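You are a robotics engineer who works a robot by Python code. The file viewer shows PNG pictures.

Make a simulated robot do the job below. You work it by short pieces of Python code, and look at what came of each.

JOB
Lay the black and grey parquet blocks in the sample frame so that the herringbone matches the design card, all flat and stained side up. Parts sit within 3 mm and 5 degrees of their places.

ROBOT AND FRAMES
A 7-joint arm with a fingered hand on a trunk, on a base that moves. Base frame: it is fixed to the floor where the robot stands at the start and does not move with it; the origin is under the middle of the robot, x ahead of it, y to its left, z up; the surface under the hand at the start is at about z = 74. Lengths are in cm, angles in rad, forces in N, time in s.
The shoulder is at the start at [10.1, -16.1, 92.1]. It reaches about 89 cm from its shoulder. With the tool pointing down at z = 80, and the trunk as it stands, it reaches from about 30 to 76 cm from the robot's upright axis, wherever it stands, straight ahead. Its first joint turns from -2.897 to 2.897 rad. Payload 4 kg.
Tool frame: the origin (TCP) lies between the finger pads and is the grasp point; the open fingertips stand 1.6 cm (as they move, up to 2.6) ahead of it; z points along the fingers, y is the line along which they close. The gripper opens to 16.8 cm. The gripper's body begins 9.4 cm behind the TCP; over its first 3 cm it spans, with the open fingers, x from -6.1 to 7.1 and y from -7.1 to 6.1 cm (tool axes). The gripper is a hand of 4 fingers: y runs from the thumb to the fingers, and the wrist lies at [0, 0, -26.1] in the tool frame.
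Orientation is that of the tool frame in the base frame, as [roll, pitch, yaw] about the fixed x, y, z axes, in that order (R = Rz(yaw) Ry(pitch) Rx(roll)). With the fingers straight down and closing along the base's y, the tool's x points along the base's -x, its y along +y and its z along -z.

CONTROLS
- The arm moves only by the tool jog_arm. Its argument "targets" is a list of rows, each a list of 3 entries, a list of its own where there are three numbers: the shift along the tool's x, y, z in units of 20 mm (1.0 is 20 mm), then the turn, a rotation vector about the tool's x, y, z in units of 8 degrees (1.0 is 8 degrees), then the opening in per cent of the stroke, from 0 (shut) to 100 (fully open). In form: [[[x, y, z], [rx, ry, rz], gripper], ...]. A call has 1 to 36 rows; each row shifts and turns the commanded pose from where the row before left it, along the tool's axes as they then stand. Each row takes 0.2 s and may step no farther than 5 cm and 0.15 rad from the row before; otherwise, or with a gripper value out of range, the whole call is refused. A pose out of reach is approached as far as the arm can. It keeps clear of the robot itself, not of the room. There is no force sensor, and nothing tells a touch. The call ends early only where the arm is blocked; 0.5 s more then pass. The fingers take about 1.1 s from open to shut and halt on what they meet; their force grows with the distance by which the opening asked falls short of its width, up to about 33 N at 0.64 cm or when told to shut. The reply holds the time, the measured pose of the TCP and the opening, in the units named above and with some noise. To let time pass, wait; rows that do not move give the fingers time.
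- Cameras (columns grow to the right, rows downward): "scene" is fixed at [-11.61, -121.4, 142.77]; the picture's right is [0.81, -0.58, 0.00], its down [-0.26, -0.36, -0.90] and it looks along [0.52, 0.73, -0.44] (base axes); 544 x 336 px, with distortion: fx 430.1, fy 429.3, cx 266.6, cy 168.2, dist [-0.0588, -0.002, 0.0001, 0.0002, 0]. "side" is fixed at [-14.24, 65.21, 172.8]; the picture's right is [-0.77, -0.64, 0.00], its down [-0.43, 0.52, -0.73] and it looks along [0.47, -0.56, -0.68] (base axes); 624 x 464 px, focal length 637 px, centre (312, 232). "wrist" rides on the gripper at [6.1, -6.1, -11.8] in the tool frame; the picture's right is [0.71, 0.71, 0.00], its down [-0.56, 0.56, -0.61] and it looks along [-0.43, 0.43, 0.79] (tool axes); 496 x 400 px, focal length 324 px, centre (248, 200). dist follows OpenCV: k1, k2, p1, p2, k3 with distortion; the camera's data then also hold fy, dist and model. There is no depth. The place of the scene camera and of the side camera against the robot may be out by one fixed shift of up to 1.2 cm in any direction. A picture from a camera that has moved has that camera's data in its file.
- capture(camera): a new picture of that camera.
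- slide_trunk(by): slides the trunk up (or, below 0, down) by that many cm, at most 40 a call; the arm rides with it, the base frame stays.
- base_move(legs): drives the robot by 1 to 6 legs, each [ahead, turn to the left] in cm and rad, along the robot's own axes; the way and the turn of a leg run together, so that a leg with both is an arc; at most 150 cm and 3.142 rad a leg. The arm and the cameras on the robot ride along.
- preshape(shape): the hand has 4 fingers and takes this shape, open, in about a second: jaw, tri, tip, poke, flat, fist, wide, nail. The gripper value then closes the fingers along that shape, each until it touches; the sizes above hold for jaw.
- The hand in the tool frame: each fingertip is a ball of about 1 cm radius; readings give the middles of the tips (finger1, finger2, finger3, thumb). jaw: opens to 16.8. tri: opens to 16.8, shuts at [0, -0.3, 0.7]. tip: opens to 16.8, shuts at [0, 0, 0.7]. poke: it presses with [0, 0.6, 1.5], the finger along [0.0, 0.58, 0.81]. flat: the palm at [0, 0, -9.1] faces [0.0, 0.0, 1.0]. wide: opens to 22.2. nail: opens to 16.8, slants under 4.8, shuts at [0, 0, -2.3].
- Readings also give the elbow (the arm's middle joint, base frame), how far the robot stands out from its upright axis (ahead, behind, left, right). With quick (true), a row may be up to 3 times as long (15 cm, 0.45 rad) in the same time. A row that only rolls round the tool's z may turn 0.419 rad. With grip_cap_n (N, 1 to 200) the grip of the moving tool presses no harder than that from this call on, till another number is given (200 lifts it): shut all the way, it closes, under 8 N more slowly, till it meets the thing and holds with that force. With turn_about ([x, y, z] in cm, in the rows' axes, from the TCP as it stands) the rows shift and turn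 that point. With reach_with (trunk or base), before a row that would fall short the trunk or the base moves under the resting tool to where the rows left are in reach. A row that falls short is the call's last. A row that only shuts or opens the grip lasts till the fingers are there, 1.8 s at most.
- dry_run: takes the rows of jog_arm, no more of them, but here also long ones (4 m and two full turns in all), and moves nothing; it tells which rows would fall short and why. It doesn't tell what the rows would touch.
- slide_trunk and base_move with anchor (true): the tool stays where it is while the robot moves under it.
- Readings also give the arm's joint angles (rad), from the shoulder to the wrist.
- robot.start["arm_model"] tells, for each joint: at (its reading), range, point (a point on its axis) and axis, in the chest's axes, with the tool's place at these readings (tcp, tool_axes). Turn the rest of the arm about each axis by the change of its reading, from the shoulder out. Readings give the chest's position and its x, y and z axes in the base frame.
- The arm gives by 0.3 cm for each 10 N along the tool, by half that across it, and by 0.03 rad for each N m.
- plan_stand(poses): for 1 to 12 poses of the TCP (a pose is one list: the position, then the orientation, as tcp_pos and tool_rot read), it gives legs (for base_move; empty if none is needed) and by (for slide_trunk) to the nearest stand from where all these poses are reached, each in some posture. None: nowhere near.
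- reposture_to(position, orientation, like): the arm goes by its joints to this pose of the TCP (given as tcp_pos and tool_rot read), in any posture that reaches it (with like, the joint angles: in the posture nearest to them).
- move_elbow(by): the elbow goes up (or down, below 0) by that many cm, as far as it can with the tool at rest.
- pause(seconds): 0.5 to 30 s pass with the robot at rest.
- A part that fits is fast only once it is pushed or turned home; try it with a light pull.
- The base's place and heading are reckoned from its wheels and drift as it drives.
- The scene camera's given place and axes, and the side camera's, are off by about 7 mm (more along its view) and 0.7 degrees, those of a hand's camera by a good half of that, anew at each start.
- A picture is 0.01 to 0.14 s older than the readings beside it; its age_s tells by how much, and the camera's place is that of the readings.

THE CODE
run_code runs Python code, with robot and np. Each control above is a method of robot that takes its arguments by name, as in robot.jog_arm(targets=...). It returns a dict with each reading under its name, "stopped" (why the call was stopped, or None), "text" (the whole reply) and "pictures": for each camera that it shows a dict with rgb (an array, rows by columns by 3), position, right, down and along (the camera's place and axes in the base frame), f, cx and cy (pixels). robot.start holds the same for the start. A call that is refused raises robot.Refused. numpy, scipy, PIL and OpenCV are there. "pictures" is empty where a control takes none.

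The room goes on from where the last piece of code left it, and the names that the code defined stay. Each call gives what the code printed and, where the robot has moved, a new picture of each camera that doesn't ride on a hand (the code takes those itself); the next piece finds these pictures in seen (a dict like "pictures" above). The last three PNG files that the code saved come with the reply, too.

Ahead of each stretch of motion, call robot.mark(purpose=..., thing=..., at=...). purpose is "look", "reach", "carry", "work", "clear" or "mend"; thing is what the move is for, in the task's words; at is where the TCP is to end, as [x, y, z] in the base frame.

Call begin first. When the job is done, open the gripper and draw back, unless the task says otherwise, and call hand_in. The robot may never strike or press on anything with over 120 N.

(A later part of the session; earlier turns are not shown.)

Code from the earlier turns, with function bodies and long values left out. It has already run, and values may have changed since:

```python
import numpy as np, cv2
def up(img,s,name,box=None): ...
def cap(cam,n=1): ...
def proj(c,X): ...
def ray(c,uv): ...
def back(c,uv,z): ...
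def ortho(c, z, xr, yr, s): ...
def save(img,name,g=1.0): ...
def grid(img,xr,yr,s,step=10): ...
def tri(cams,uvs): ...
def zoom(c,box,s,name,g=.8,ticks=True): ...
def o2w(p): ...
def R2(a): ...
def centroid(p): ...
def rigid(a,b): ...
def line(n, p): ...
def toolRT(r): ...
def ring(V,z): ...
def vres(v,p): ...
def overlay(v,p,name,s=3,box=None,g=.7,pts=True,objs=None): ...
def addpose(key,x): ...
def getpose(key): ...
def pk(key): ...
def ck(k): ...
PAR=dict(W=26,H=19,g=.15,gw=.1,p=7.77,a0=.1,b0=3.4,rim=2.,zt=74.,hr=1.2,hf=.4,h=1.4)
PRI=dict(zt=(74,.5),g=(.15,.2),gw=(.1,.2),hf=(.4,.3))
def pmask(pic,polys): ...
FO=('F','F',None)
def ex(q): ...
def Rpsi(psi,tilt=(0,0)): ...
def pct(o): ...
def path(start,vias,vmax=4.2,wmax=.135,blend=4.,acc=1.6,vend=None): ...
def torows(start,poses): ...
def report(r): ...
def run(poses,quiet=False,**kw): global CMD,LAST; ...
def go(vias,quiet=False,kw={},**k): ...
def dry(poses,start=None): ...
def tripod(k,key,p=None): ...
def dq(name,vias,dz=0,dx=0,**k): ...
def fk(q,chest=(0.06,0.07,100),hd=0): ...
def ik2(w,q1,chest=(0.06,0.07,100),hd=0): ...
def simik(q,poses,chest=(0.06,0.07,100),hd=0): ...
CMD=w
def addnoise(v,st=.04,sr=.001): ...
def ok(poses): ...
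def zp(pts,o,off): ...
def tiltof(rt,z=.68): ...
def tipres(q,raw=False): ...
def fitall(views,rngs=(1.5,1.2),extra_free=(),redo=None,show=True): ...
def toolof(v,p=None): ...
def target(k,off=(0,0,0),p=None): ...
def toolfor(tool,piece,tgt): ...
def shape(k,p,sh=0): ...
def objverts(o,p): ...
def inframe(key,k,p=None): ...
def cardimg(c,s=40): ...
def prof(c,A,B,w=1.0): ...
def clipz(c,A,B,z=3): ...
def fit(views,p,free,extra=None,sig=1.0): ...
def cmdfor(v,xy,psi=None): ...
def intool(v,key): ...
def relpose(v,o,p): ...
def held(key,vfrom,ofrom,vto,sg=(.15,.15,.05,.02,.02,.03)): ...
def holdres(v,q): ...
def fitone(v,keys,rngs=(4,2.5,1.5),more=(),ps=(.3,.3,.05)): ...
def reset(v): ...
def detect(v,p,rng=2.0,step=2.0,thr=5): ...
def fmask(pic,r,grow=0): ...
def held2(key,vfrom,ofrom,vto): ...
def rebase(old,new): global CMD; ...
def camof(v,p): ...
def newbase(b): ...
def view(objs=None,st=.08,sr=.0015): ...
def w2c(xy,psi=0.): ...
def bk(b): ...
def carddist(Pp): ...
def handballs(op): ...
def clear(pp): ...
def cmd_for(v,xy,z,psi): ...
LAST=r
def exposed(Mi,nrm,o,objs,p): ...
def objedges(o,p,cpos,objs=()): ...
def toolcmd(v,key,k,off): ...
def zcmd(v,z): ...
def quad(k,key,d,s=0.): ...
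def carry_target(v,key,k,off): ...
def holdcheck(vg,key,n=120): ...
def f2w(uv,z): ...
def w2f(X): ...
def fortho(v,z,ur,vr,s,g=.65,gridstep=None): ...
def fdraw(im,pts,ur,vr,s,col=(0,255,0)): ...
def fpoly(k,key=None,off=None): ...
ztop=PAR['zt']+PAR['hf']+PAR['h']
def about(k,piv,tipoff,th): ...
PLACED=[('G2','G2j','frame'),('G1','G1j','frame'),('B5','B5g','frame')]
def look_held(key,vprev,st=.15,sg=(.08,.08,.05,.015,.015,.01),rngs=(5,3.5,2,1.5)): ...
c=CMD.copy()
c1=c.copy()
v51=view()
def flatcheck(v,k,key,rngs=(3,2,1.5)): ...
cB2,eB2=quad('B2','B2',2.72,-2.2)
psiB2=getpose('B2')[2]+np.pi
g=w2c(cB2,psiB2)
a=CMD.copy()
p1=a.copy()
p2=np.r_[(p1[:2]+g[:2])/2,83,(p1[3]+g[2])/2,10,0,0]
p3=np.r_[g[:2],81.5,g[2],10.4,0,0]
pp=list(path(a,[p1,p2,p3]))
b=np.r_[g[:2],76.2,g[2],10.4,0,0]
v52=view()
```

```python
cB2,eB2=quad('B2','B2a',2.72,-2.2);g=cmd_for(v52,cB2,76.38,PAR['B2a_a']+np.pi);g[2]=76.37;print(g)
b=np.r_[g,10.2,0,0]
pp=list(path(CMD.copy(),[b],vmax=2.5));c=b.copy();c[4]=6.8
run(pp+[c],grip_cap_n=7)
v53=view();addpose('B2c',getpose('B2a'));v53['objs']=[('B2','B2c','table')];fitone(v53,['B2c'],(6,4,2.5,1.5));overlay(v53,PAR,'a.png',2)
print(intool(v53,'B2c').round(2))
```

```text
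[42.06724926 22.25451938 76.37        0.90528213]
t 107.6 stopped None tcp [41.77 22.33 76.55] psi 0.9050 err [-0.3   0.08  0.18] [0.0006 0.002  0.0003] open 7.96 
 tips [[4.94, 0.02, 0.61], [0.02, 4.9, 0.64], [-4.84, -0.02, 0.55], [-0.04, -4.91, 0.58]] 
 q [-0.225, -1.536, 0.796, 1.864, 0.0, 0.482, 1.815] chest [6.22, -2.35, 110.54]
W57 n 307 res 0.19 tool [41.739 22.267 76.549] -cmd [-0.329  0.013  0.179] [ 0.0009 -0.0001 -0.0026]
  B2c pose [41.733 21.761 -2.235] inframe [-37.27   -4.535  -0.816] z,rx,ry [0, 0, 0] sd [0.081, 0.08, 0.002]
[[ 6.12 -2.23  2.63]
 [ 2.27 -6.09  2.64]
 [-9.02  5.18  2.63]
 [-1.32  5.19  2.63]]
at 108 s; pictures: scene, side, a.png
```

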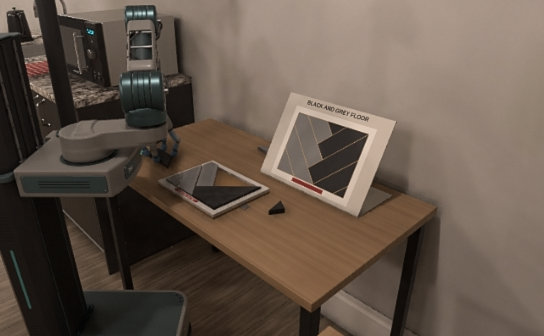

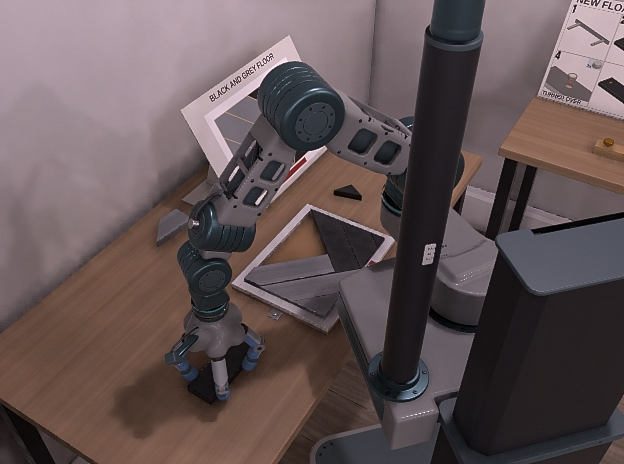

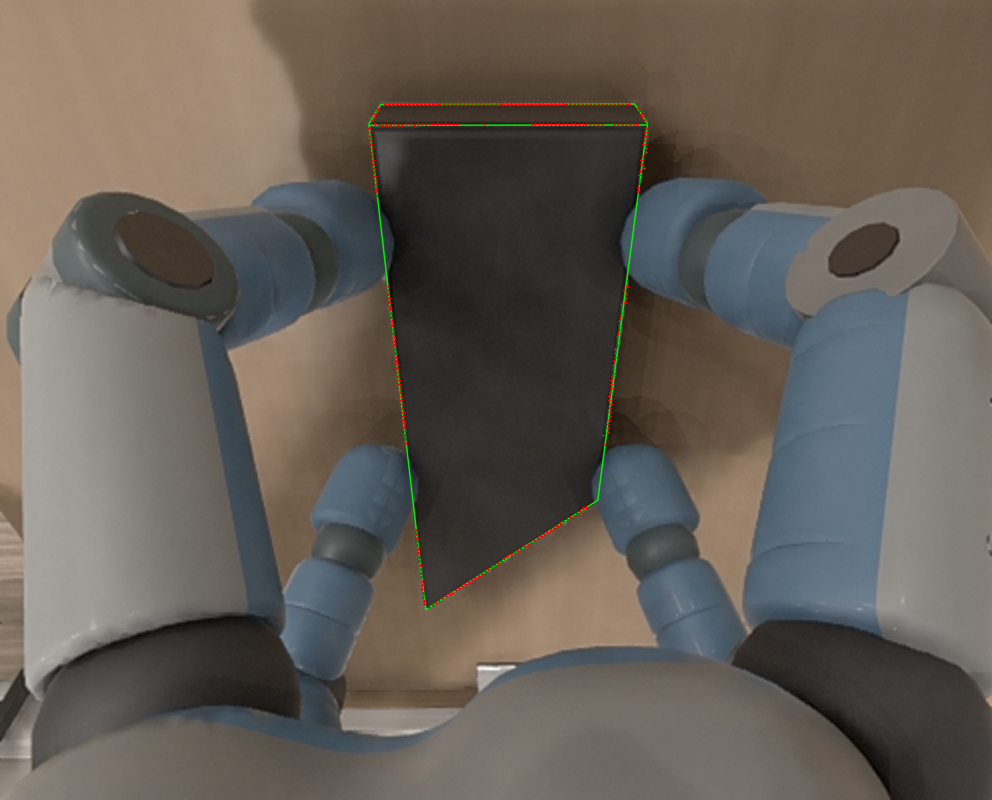

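```python
offB2=np.array([.0,.55,0]);g=carry_target(v53,'B2c','B2',offB2);print(g)
robot.mark(purpose='carry',thing='shorter black block',at=[g[0],g[1],78.3])
a=CMD.copy();lift=a.copy();lift[2]=77.0;lift2=a.copy();lift2[2]=78.0
run([lift,lift2])
vB2l=view([]);vB2l['objs']=[held('B2l',v53,v53['objs'][0],vB2l)];fitone(vB2l,['B2l'],(3,2,1.5));print(intool(vB2l,'B2l').round(2));overlay(vB2l,PAR,'a.png',2)
```

```text
[ 52.23376365 -13.94664264   1.72263145]
t 108.5 stopped None tcp [41.95 22.26 78.25] psi 0.9050 err [-0.12  0.01  0.25] [0.0006 0.002  0.0003] open 6.45 
 tips [[3.57, -0.03, 0.34], [-0.03, 3.58, 0.36], [-3.61, -0.03, 0.38], [-0.01, -3.75, 0.58]] 
 q [-0.222, -1.538, 0.747, 1.876, 0.0, 0.517, 1.813] chest [6.22, -2.35, 110.54]
W58 n 107 res 0.41 tool [41.683 22.279 78.172] -cmd [-0.384  0.025  0.172] [ 0.0005 -0.0005 -0.0025]
  B2l pose [41.766 21.789 -2.211] inframe [-37.292  -4.497  -0.792] z,rx,ry [1.615, 0.012, -0.003] sd [0.087, 0.085, 0.004]
   slip [ 0.068  0.06   0.008  0.005  0.012 -0.024]
[[ 6.13 -2.33  2.55]
 [ 2.2  -6.09  2.58]
 [-8.82  5.44  2.76]
 [-1.13  5.27  2.67]]
at 108 s; pictures: scene, side, a.png
```

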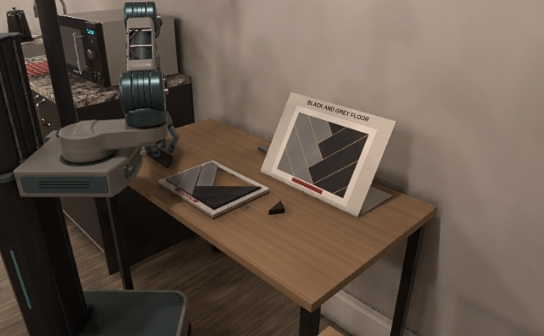

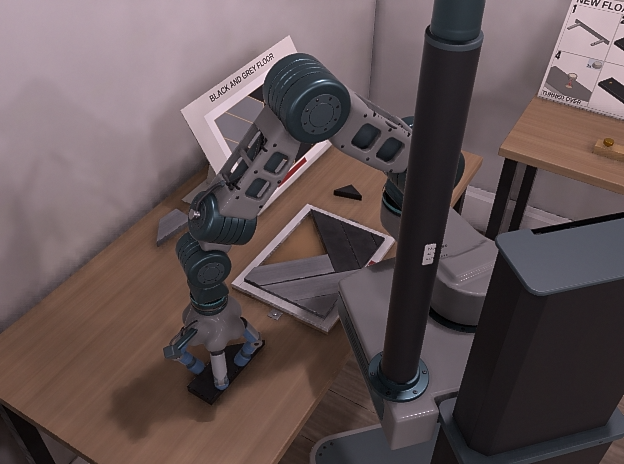

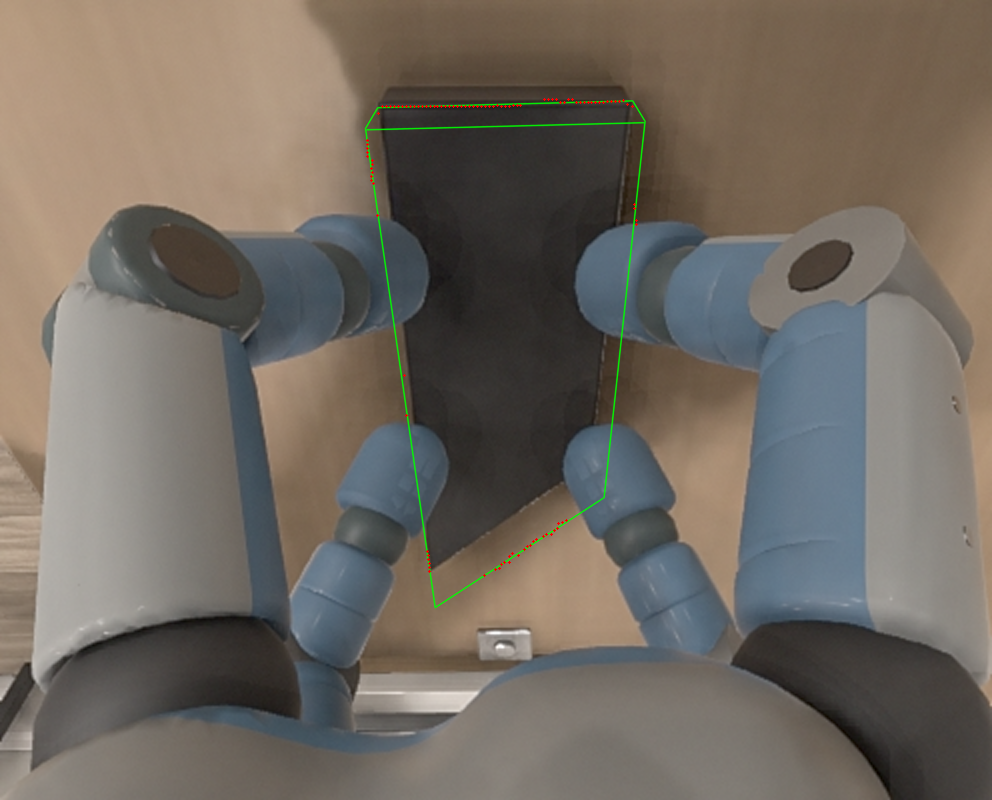

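```python
v54=view();addpose('B2d',getpose('B2c'));v54['objs']=[('B2','B2d','table')];fitone(v54,['B2d'],(6,4,2.5,1.5))
cB2,eB2=quad('B2','B2d',2.72,-2.3);g=cmd_for(v54,cB2,76.28,PAR['B2d_a']+np.pi);print(g)
robot.mark(purpose='mend',thing='shorter black block',at=list(g[:3]))
a=CMD.copy();a[4]=10.2;b=np.r_[g,10.2,0,0];m=(a+b)/2
run([a,m,b])
v55=view();addpose('B2e',getpose('B2d'));v55['objs']=[('B2','B2e','table')];fitone(v55,['B2e'],(6,4,2.5,1.5));overlay(v55,PAR,'a.png',2)
print(intool(v55,'B2e').round(2))
```

```text
W59 n 257 res 0.22 tool [41.691 22.284 78.198] -cmd [-0.376  0.029  0.198] [ 0.0009 -0.0001 -0.0026]
  B2d pose [41.648 21.789 -2.229] inframe [-37.31   -4.614  -0.811] z,rx,ry [0, 0, 0] sd [0.082, 0.081, 0.002]
[42.01400297 22.49827473 76.08218099  0.90964672]
t 110.0 stopped None tcp [41.91 22.61 76.16] psi 0.9050 err [-0.1   0.11  0.08] [0.0006 0.002  0.0046] open 10.09 
 tips [[5.96, -0.01, 0.65], [0.04, 6.03, 0.67], [-6.05, 0.06, 0.59], [0.03, -6.04, 0.67]] 
 q [-0.236, -1.529, 0.806, 1.861, 0.0, 0.475, 1.817] chest [6.21, -2.36, 110.54]
W60 n 396 res 0.22 tool [41.691 22.493 76.255] -cmd [-0.323 -0.005  0.172] [0.0001 0.0002 0.0018]
  B2e pose [41.705 21.787 -2.229] inframe [-37.299  -4.559  -0.811] z,rx,ry [0, 0, 0] sd [0.081, 0.079, 0.002]
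[[ 5.96 -2.13  2.34]
 [ 2.09 -5.96  2.34]
 [-9.14  5.36  2.34]
 [-1.45  5.33  2.34]]
at 110 s; pictures: scene, side, a.png
```

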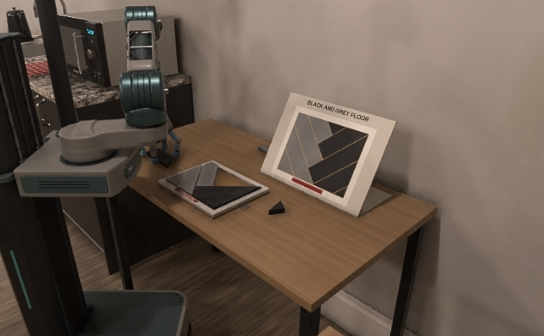

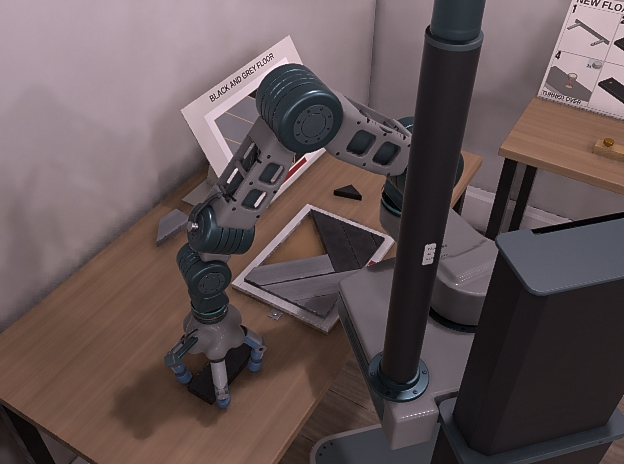

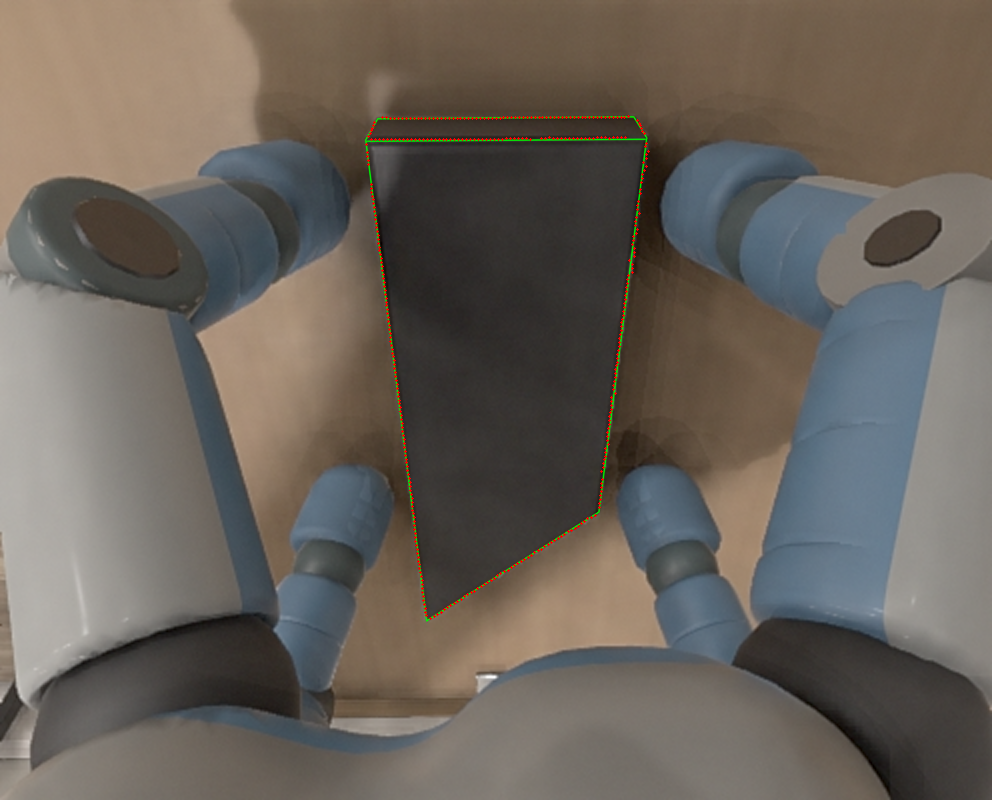

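```python
c=CMD.copy();c[4]=6.8
run([c],grip_cap_n=7)
v56=view();addpose('B2f',getpose('B2e'));v56['objs']=[('B2','B2f','table')];fitone(v56,['B2f'],(4,2.5,1.5));print(intool(v56,'B2f').round(2))
offB2=np.array([.25,.39,0]);g=carry_target(v56,'B2f','B2',offB2);print(g)
a=CMD.copy();p1=a.copy();p1[2]=80.3;p2=np.r_[g[:2],80.6,g[2],a[4],0,0];p3=p2.copy();p3[2]=79.3
lift=a.copy();lift[2]=76.9;lift2=a.copy();lift2[2]=78.2
pp=list(path(lift2,[p1,p2,p3],vmax=3.6));clear(pp);assert ok([lift,lift2]+pp)
X=intool(v56,'B2f');dm=min(carddist(X@Rpsi(w[3]).T+w[:3]).min() for w in pp);print(len(pp),dm);assert dm>3
robot.mark(purpose='carry',thing='shorter black block',at=[g[0],g[1],78.3])
run([lift,lift2],quiet=True)
vB2l=view([]);vB2l['objs']=[held('B2l',v56,v56['objs'][0],vB2l)];fitone(vB2l,['B2l'],(3,2,1.5));print(intool(vB2l,'B2l').round(2));overlay(vB2l,PAR,'b.png',2)
assert np.abs(intool(vB2l,'B2l')-intool(v56,'B2f')).max()<.3 and len(vB2l['det'])>200 and np.median(np.abs(vres(vB2l,PAR)))<.35 and LAST['opening']>7.6
run(pp)
v57=look_held('B2g',vB2l,st=.25,sg=(.03,.03,.02,.005,.005,.004),rngs=(8,5,3.5,2,1.5));overlay(v57,PAR,'a.png',2)
```

```text
t 110.8 stopped None tcp [41.92 22.64 76.13] psi 0.9050 err [-0.09  0.14  0.05] [0.0006 0.002  0.0046] open 7.92 
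 tips [[4.95, -0.02, 0.72], [-0.04, 4.86, 0.72], [-4.94, -0.01, 0.73], [0.02, -4.9, 0.72]] 
 q [-0.236, -1.529, 0.806, 1.859, 0.0, 0.475, 1.817] chest [6.22, -2.34, 110.54]
W61 n 314 res 0.2 tool [41.697 22.523 76.208] -cmd [-0.317  0.024  0.126] [-0.0003  0.0003  0.0015]
  B2f pose [41.74  21.756 -2.232] inframe [-37.263  -4.529  -0.813] z,rx,ry [0, 0, 0] sd [0.081, 0.08, 0.002]
[[ 5.93 -2.06  2.29]
 [ 2.08 -5.9   2.29]
 [-9.18  5.4   2.29]
 [-1.49  5.39  2.29]]
[ 51.89150176 -14.07194937   1.71976789]
card clearance (np.float64(10.1), 13, [0.0, 4.6, 0.7, 1.2]) table back edge 28.4
14 10.007622870487811
W62 n 311 res 0.16 tool [41.728 22.565 78.285] -cmd [-0.286  0.067  0.085] [0.0005 0.0022 0.0014]
  B2l pose [41.751 21.79  -2.231] inframe [-37.295  -4.512  -0.812] z,rx,ry [2.073, 0.001, -0.006] sd [0.084, 0.083, 0.002]
   slip [-0.022 -0.009  0.003 -0.004  0.003 -0.001]
[[ 5.91 -2.07  2.29]
 [ 2.05 -5.91  2.31]
 [-9.2   5.41  2.29]
 [-1.5   5.38  2.28]]
t 114.9 stopped None tcp [ 51.86 -13.92  79.31] psi 1.7220 err [-0.03  0.15  0.01] [ 0.0076 -0.004  -0.0022] open 8.01 
 tips [[4.9, 0.06, 0.56], [-0.01, 4.94, 0.59], [-4.9, -0.01, 0.63], [0.01, -4.91, 0.56]] 
 q [0.412, -1.211, 0.604, 2.115, 0.003, 0.428, 0.037] chest [6.22, -2.35, 110.54]
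W63 n 551 res 0.22 tool [ 51.714 -13.948  79.317] -cmd [-0.177  0.124  0.017] [ 0.0071 -0.0023 -0.0029]
  B2g pose [ 52.265 -14.44   -1.416] inframe [0.109 0.388 0.002] z,rx,ry [3.126, -0.005, -0.005] sd [0.013, 0.012, 0.002]
   slip [ 0.034 -0.015 -0.022 -0.007 -0.006  0.   ]
[[11.43, 12.37, 0.74], [15.29, 8.53, 0.75], [26.54, 19.84, 0.86], [18.84, 19.82, 0.82]]
at 115 s; pictures: scene, side, b.png, a.png
```

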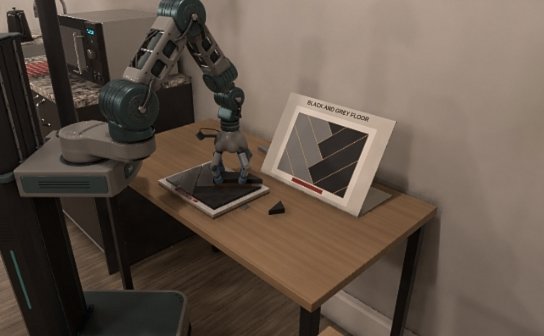

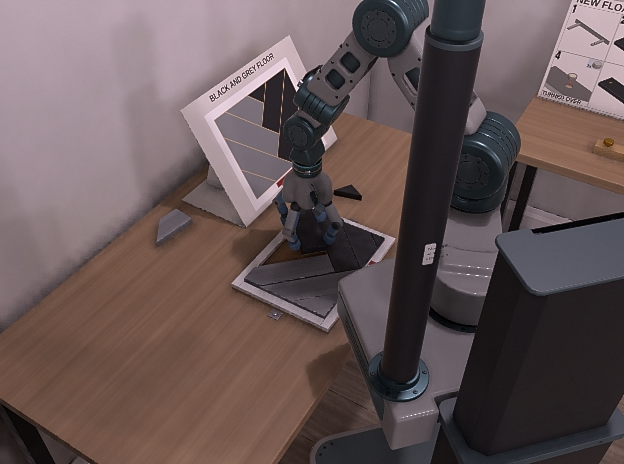

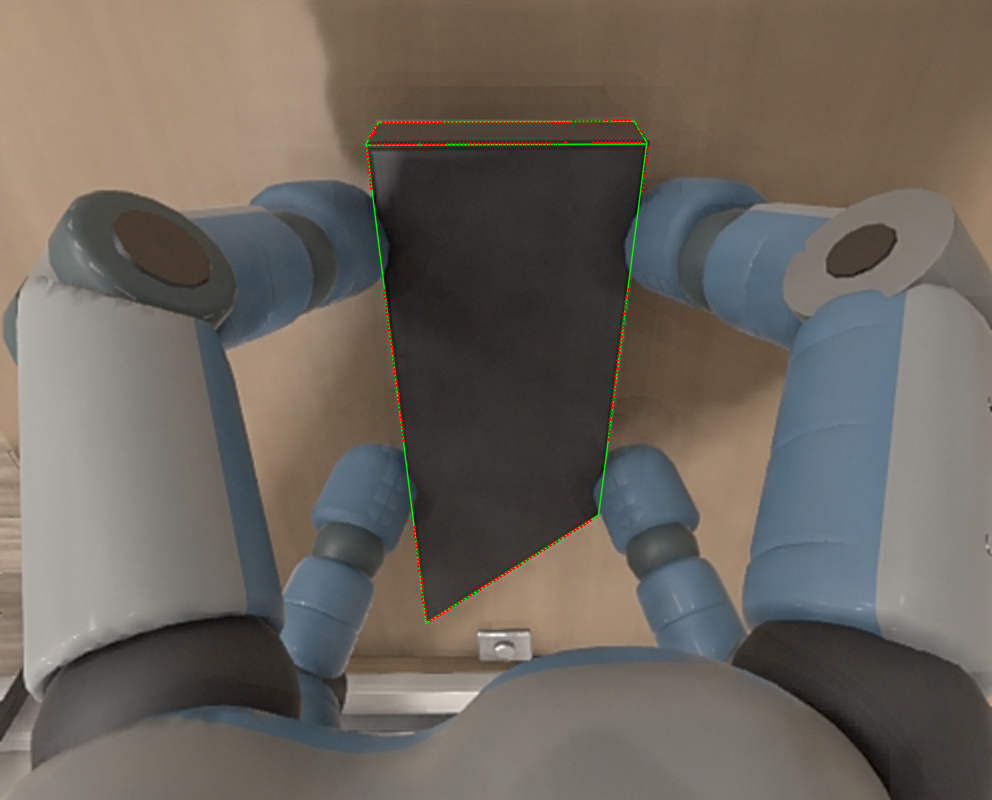

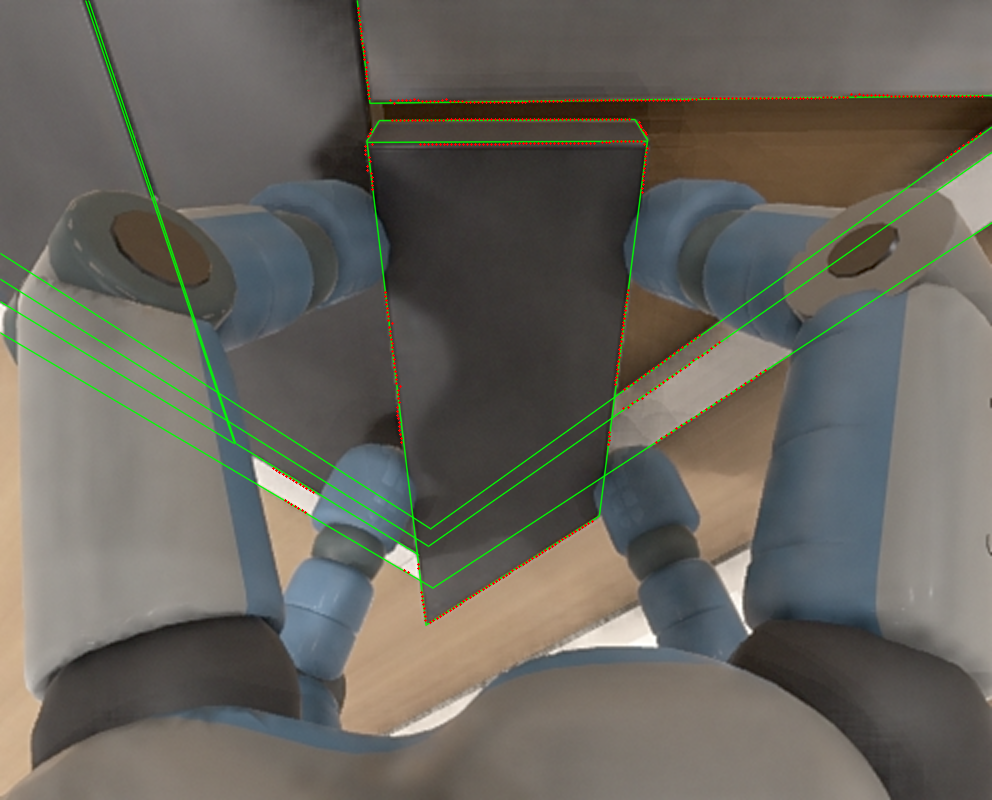

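```python
offB2=np.array([-.08,-.24,0.]);g=toolcmd(v57,'B2g','B2',offB2);print(g,CMD)
a=CMD.copy();m1=a.copy();m1[2]=78.75;m2=a.copy();m2[2]=78.33;b=np.r_[g[:2],78.32,g[2],a[4],0,0]
run([m1,m2,m2+(b-m2)*.4,m2+(b-m2)*.75,b])
PLACED[-1]=('G3','G3g','frame');addpose('G3g',target('G3',np.array([.13,-.1,-.012])))
v58=view(st=.15);v58['objs']=[FO,held('B2h',v57,v57['hold'][0],v58,(.03,.03,.02,.004,.004,.004))]+PLACED;fitone(v58,['B2h','G3g'],(5,3,2,1.5),ps=(.15,.15,.02))
def bottom(v):
    X=objverts(v['objs'][1],PAR);n=len(X)//4;print(np.c_[w2f(X[n:2*n]),X[n:2*n,2]-ztop].round(2).tolist())
bottom(v58);print(fpoly('G3','G3g').round(2).tolist())
overlay(v58,PAR,'a.png',2);zoom(v58['pic'],(120,0,390,360),3,'b.png',g=.6);
```

```text
[ 51.24345099 -13.97769722   1.71728486] [ 51.89150176 -14.07194937  79.3          1.71976789   6.8          0.           0.        ]
t 116.4 stopped None tcp [ 51.17 -13.71  78.39] psi 1.7200 err [-0.07  0.27  0.07] [-0.0006  0.001  -0.0027] open 8.01 
 tips [[4.9, 0.06, 0.56], [-0.01, 4.94, 0.59], [-4.9, -0.01, 0.63], [0.01, -4.91, 0.56]] 
 q [0.476, -1.286, 0.651, 2.096, -0.002, 0.394, 0.051] chest [6.29, -2.31, 110.99]
W64 n 367 res 0.14 tool [ 51.16  -13.905  78.311] -cmd [-0.083  0.072 -0.009] [ 0.0002  0.002  -0.0043]
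  B2h pose [ 51.749 -14.413  -1.417] inframe [ 0.004 -0.118  0.002] z,rx,ry [2.126, 0.002, -0.009] sd [0.073, 0.076, 0.003]
   slip [-0.027  0.025 -0.004  0.002  0.002 -0.   ]
  G3g pose [47.754 -4.177 -1.421] inframe [ 0.09  -0.1   -0.003] z,rx,ry [0, 0, 0] sd [0.066, 0.06, 0.003]
[[11.32, 11.87, -0.23], [15.17, 8.03, -0.27], [26.43, 19.33, -0.17], [18.74, 19.32, -0.17]]
[[0.11, 15.38], [11.31, 4.12], [15.17, 7.96], [3.86, 19.34], [0.12, 19.35]]
at 116 s; pictures: scene, side, a.png, b.png
```

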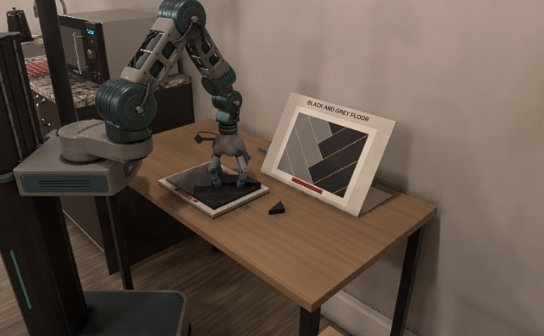

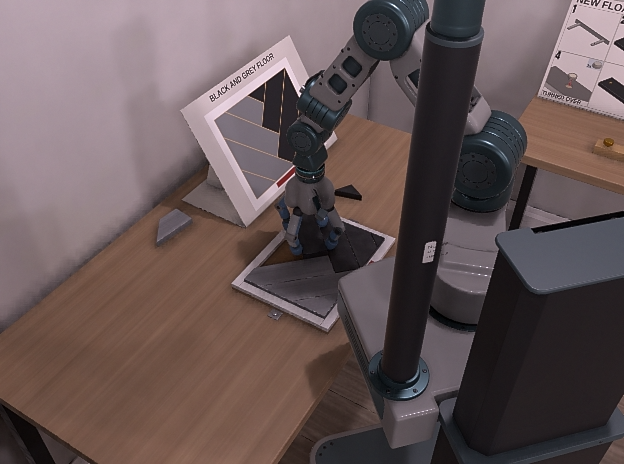

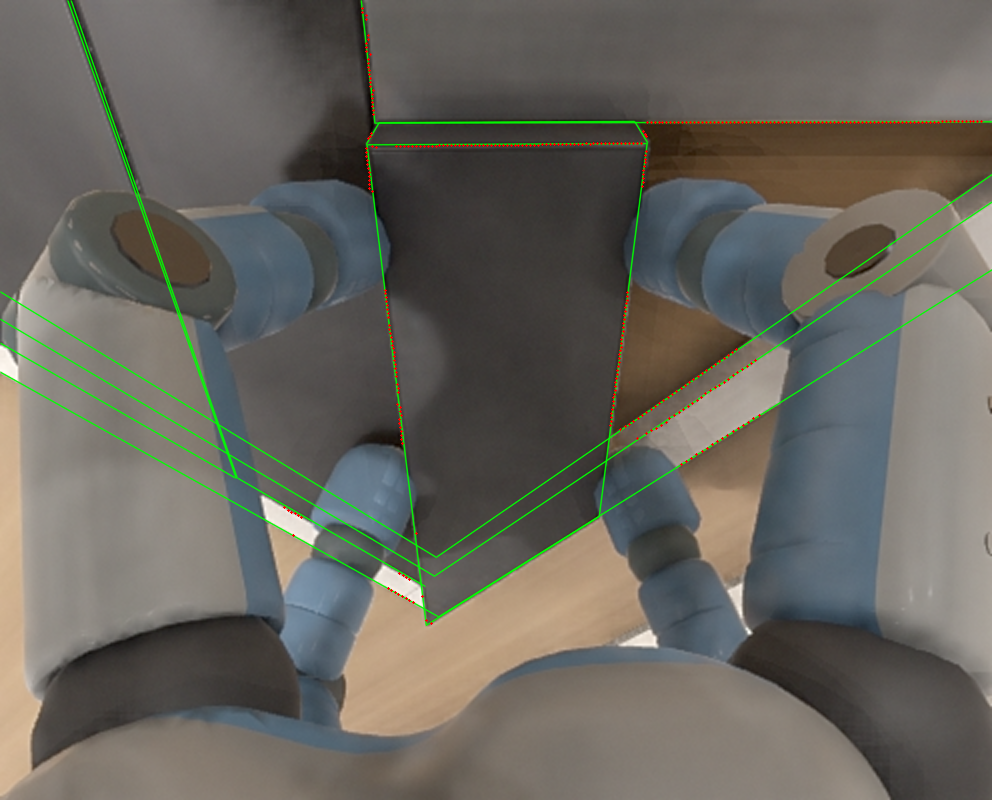

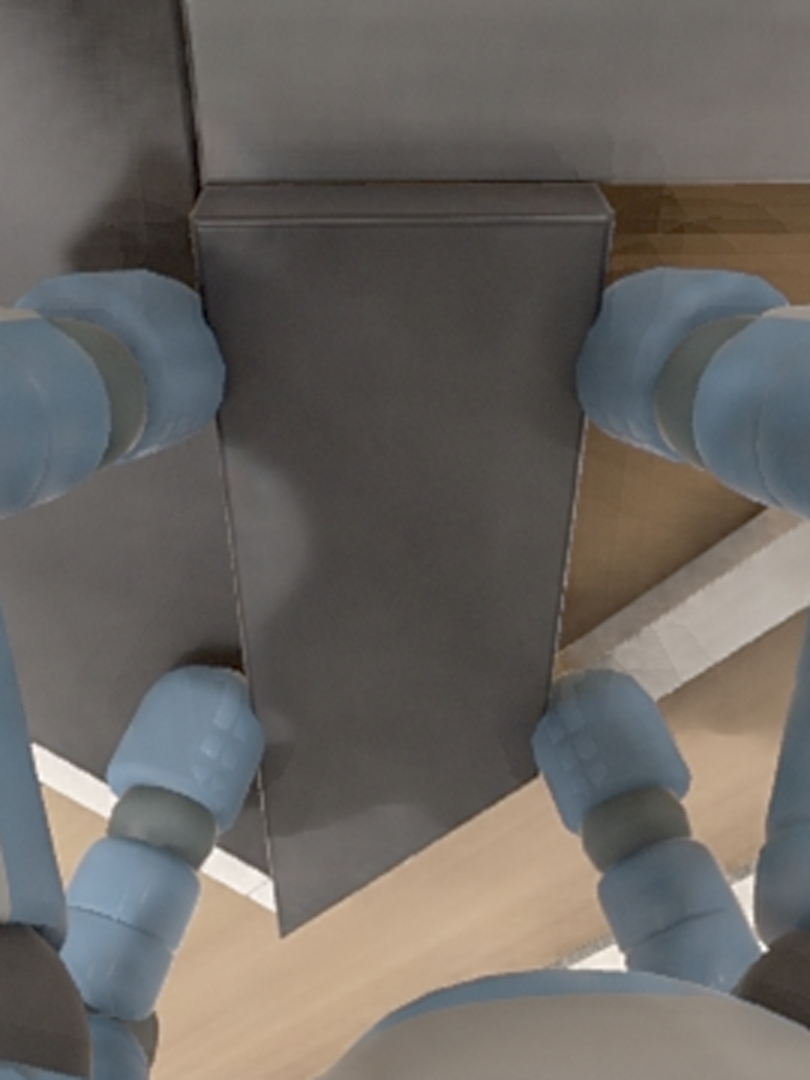

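```python
a=CMD.copy();b=a.copy();b[:2]+=R2(PAR['F_a']-PAR['Sb_a'])@np.array([-.15,-.07])
run([b])
PLACED[-1]=('G3','G3h','frame');addpose('G3h',target('G3',np.array([.08,-.14,-.006])))
v59=view(st=.15);v59['objs']=[FO,held('B2i',v58,v58['hold'][0],v59,(.03,.03,.02,.004,.004,.004))]+PLACED;fitone(v59,['B2i','G3h'],(4,3,2,1.5),ps=(.15,.15,.02))
bottom(v59);print(fpoly('G3','G3h').round(2).tolist())
overlay(v59,PAR,'a.png',2)
```

```text
t 117.1 stopped None tcp [ 51.16 -13.68  78.39] psi 1.7200 err [0.01 0.16 0.07] [-0.0006  0.001  -0.0027] open 7.99 
 tips [[4.9, 0.06, 0.56], [0.05, 4.98, 0.68], [-4.9, -0.01, 0.63], [0.01, -4.91, 0.56]] 
 q [0.475, -1.288, 0.649, 2.098, -0.002, 0.393, 0.054] chest [6.3, -2.32, 110.99]
W65 n 369 res 0.23 tool [ 51.138 -13.869  78.32 ] -cmd [-0.013 -0.029 -0.   ] [-0.0006  0.0009 -0.0033]
  B2i pose [ 51.741 -14.4    -1.417] inframe [-0.01  -0.124  0.002] z,rx,ry [2.134, 0.001, -0.009] sd [0.073, 0.076, 0.003]
   slip [-0.023  0.01   0.001  0.001  0.001 -0.001]
  G3h pose [47.739 -4.173 -1.417] inframe [ 0.084 -0.114  0.002] z,rx,ry [0, 0, 0] sd [0.066, 0.06, 0.003]
[[11.3, 11.87, -0.22], [15.16, 8.03, -0.26], [26.42, 19.32, -0.16], [18.72, 19.31, -0.16]]
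[[0.09, 15.34], [11.34, 4.13], [15.18, 7.98], [3.82, 19.31], [0.08, 19.3]]
at 117 s; pictures: scene, side, a.png
```

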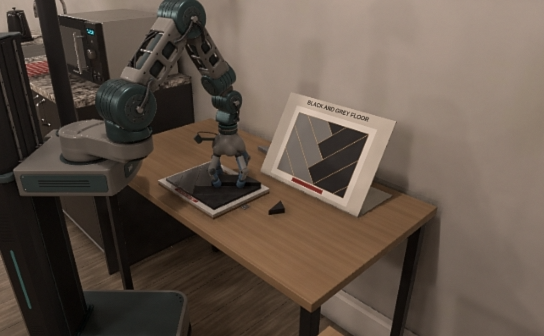

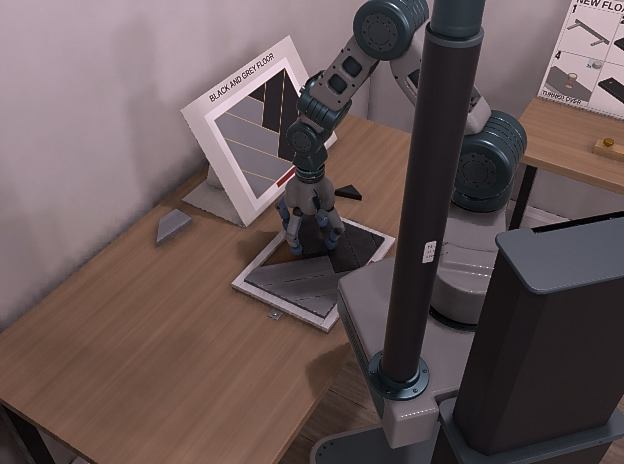

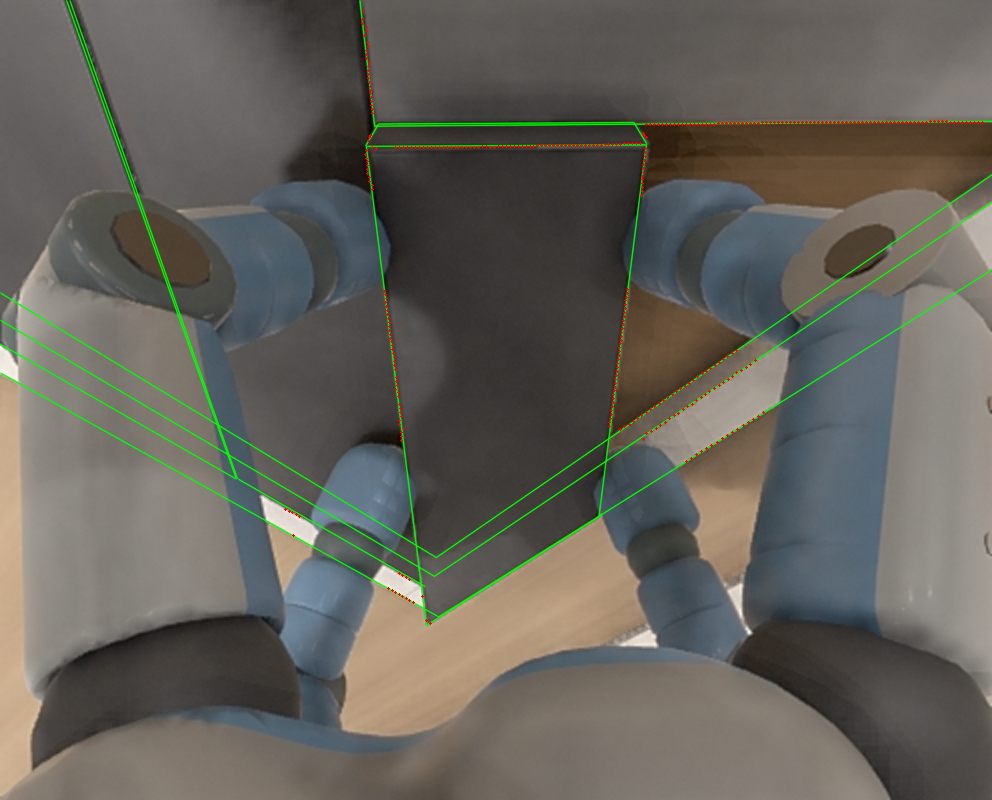

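```python
ps=cap('side');pc_=cap('scene')
zoom(ps,(225,220,385,340),6,'a.png',g=.7);zoom(pc_,(150,150,280,225),7,'b.png',g=.7);
```

```text
at 117 s; pictures: a.png, b.png
```

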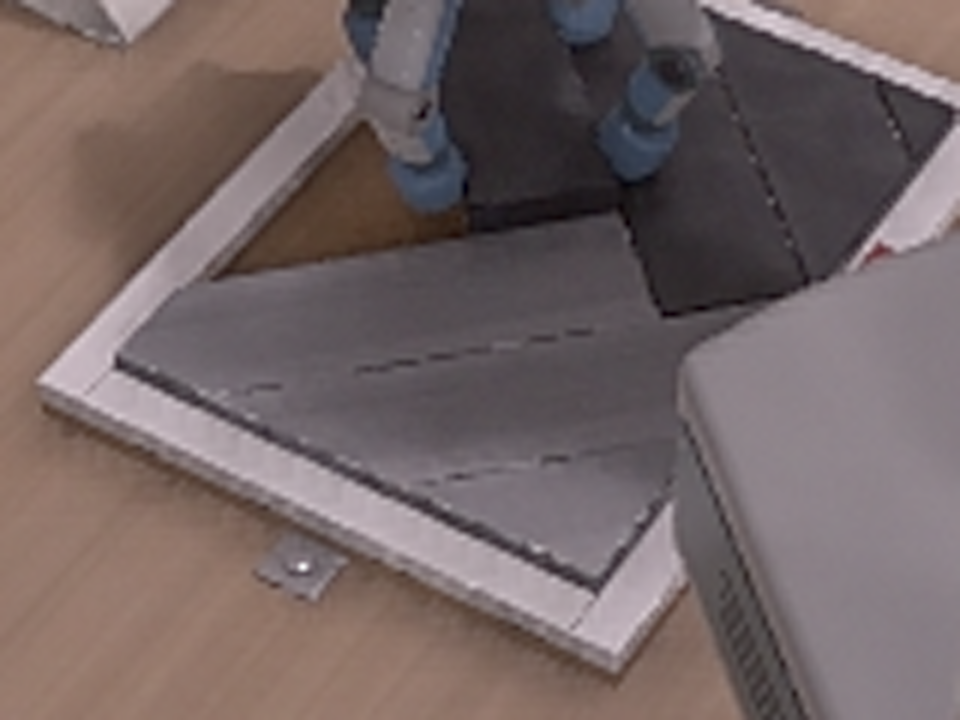

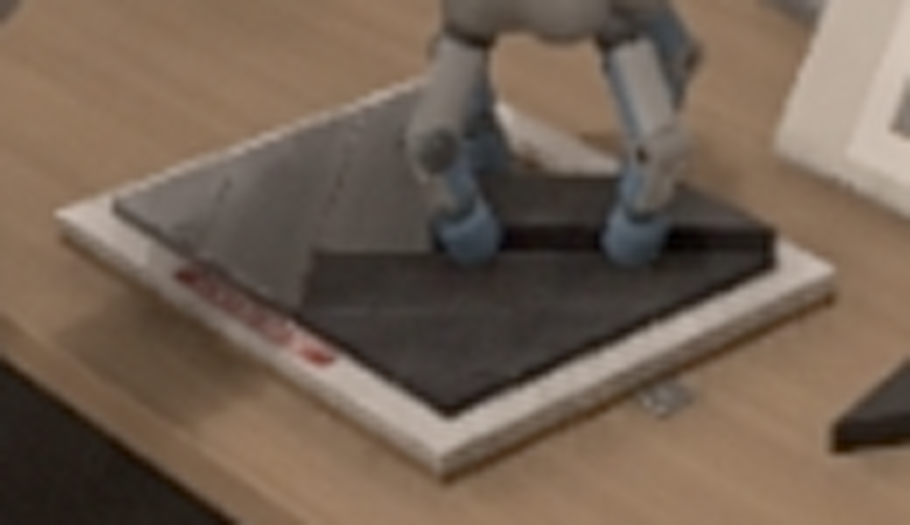

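```python
robot.mark(purpose='clear',thing='shorter black block',at=list(CMD[:3]))
c=CMD.copy();c[:2]+=R2(PAR['F_a']-PAR['Sb_a'])@np.array([-.03,.05]);c[3]+=.003
def rel(c,ops,capn=1.5):
    rows=[]
    for o in ops:
        w=c.copy();w[4]=o;rows.append(w)
    run(rows,grip_cap_n=capn)
rel(c,[6.8,7.5,7.85,8.2,8.55,9.3])
v60=view();addpose('B2j',getpose('B2i'));v60['objs']=[FO,('B2','B2j','frame')]+PLACED;fitone(v60,['B2j','G3h'],(5,4,2.5,1.5),ps=(.2,.2,.02))
print(fpoly('B2','B2j').round(2).tolist());overlay(v60,PAR,'a.png',2);zoom(v60['pic'],(100,0,400,360),3,'b.png',g=.6);
```

```text
t 118.9 stopped None tcp [ 50.88 -13.66  78.41] psi 1.7220 err [-0.32  0.14  0.09] [ 0.0026  0.003  -0.0017] open 9.21 
 tips [[5.5, 0.02, 0.6], [0.02, 5.56, 0.61], [-5.54, 0.02, 0.72], [-0.03, -5.64, 0.62]] 
 q [0.473, -1.292, 0.649, 2.101, -0.003, 0.394, 0.058] chest [6.26, -2.31, 110.99]
W66 n 521 res 0.17 tool [ 51.008 -13.694  78.211] -cmd [-0.189  0.109 -0.109] [ 0.0026  0.0018 -0.0021]
  B2j pose [ 51.878 -14.464  -1.416] inframe [0.075 0.002 0.003] z,rx,ry [0, 0, 0] sd [0.023, 0.03, 0.002]
  G3h pose [47.825 -4.069 -1.423] inframe [-0.006 -0.014 -0.005] z,rx,ry [0, 0, 0] sd [0.029, 0.031, 0.002]
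[[11.39, 11.98], [15.25, 8.14], [26.5, 19.46], [18.8, 19.43]]
at 119 s; pictures: scene, side, a.png, b.png
```

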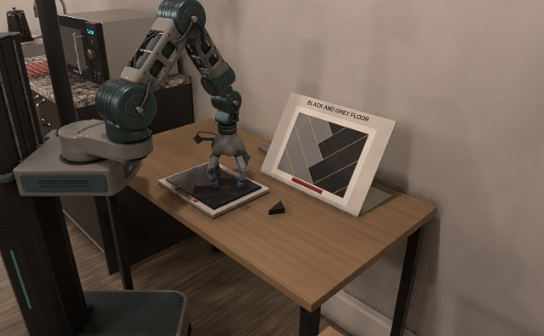

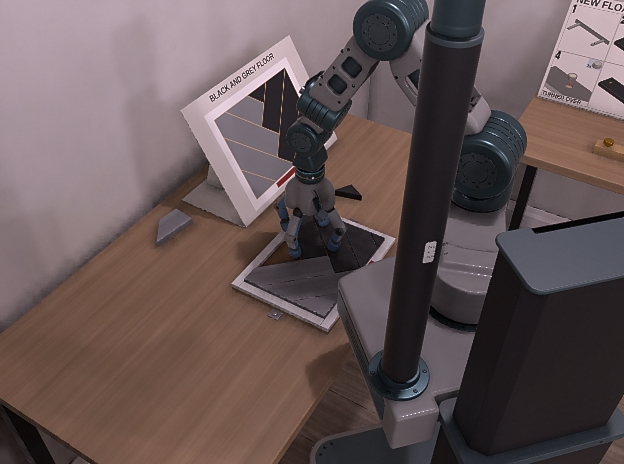

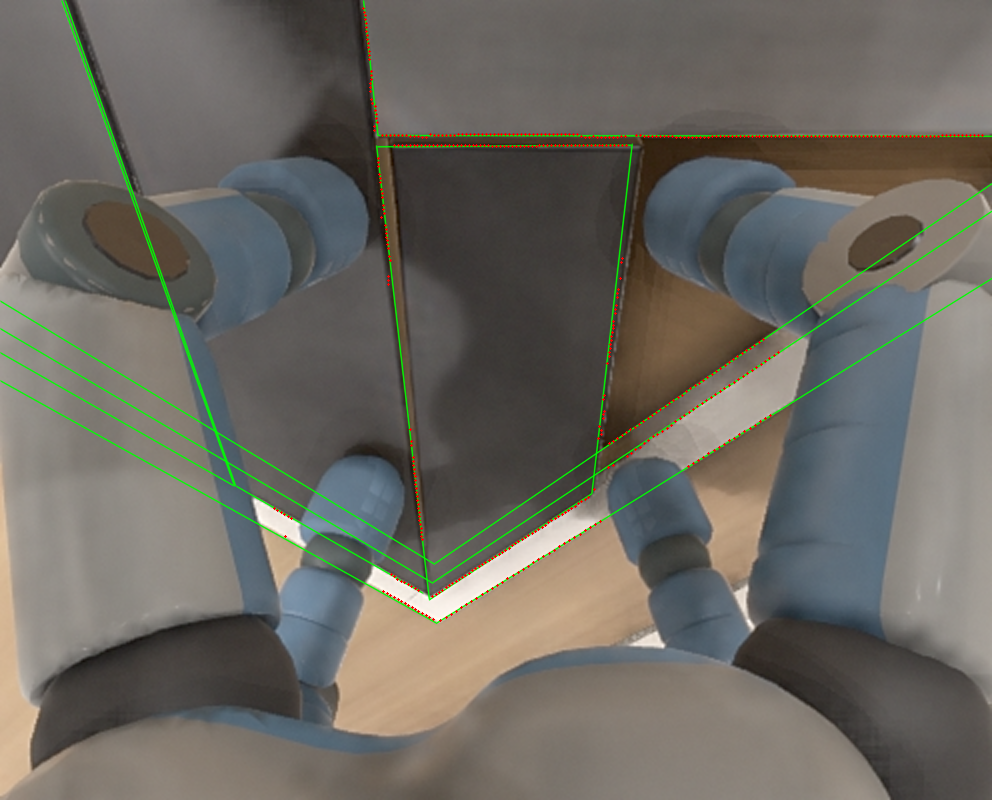

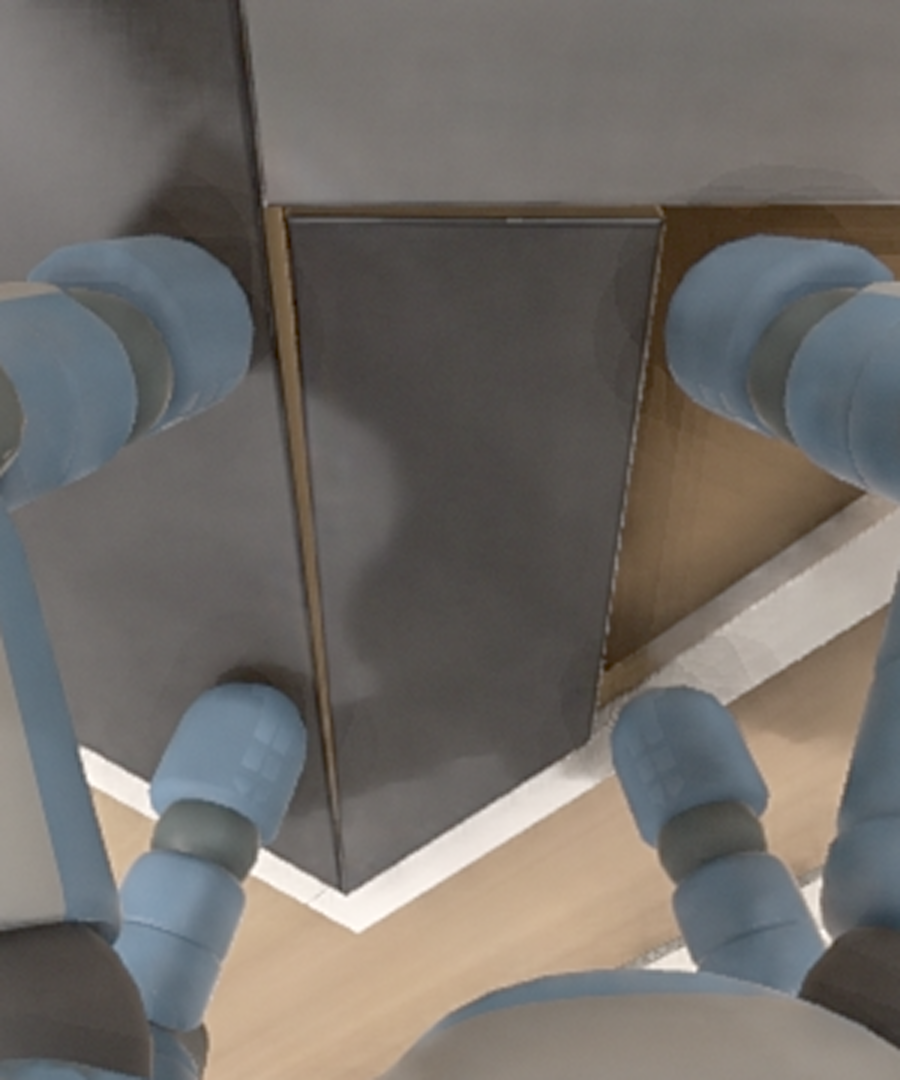

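```python
reset(v60);addpose('G3h',target('G3',np.array([.06,-.15,0.])));addpose('B2j',target('B2',np.array([-.14,.0,-.012])))
fitone(v60,['B2j'],(2.5,2,1.5),ps=(.2,.2,.02));print(fpoly('B2','B2j').round(2).tolist());overlay(v60,PAR,'a.png',2)
ps=cap('side');pc_=cap('scene')
i1=zoom(ps,(245,195,385,295),5,None,g=.7);i2=zoom(pc_,(190,150,290,225),7,None,g=.7);save(np.concatenate([i1,i2[:500]],1),'b.png')
```

```text
W66 n 603 res 0.2 tool [ 50.913 -13.689  78.331] -cmd [-0.284  0.114  0.011] [ 0.004   0.003  -0.0029]
  B2j pose [ 51.911 -14.361  -1.428] inframe [-0.022  0.05  -0.009] z,rx,ry [0, 0, 0] sd [0.015, 0.016, 0.002]
[[11.26, 12.1], [15.08, 8.22], [26.46, 19.4], [18.76, 19.47]]
at 119 s; pictures: a.png, b.png
```

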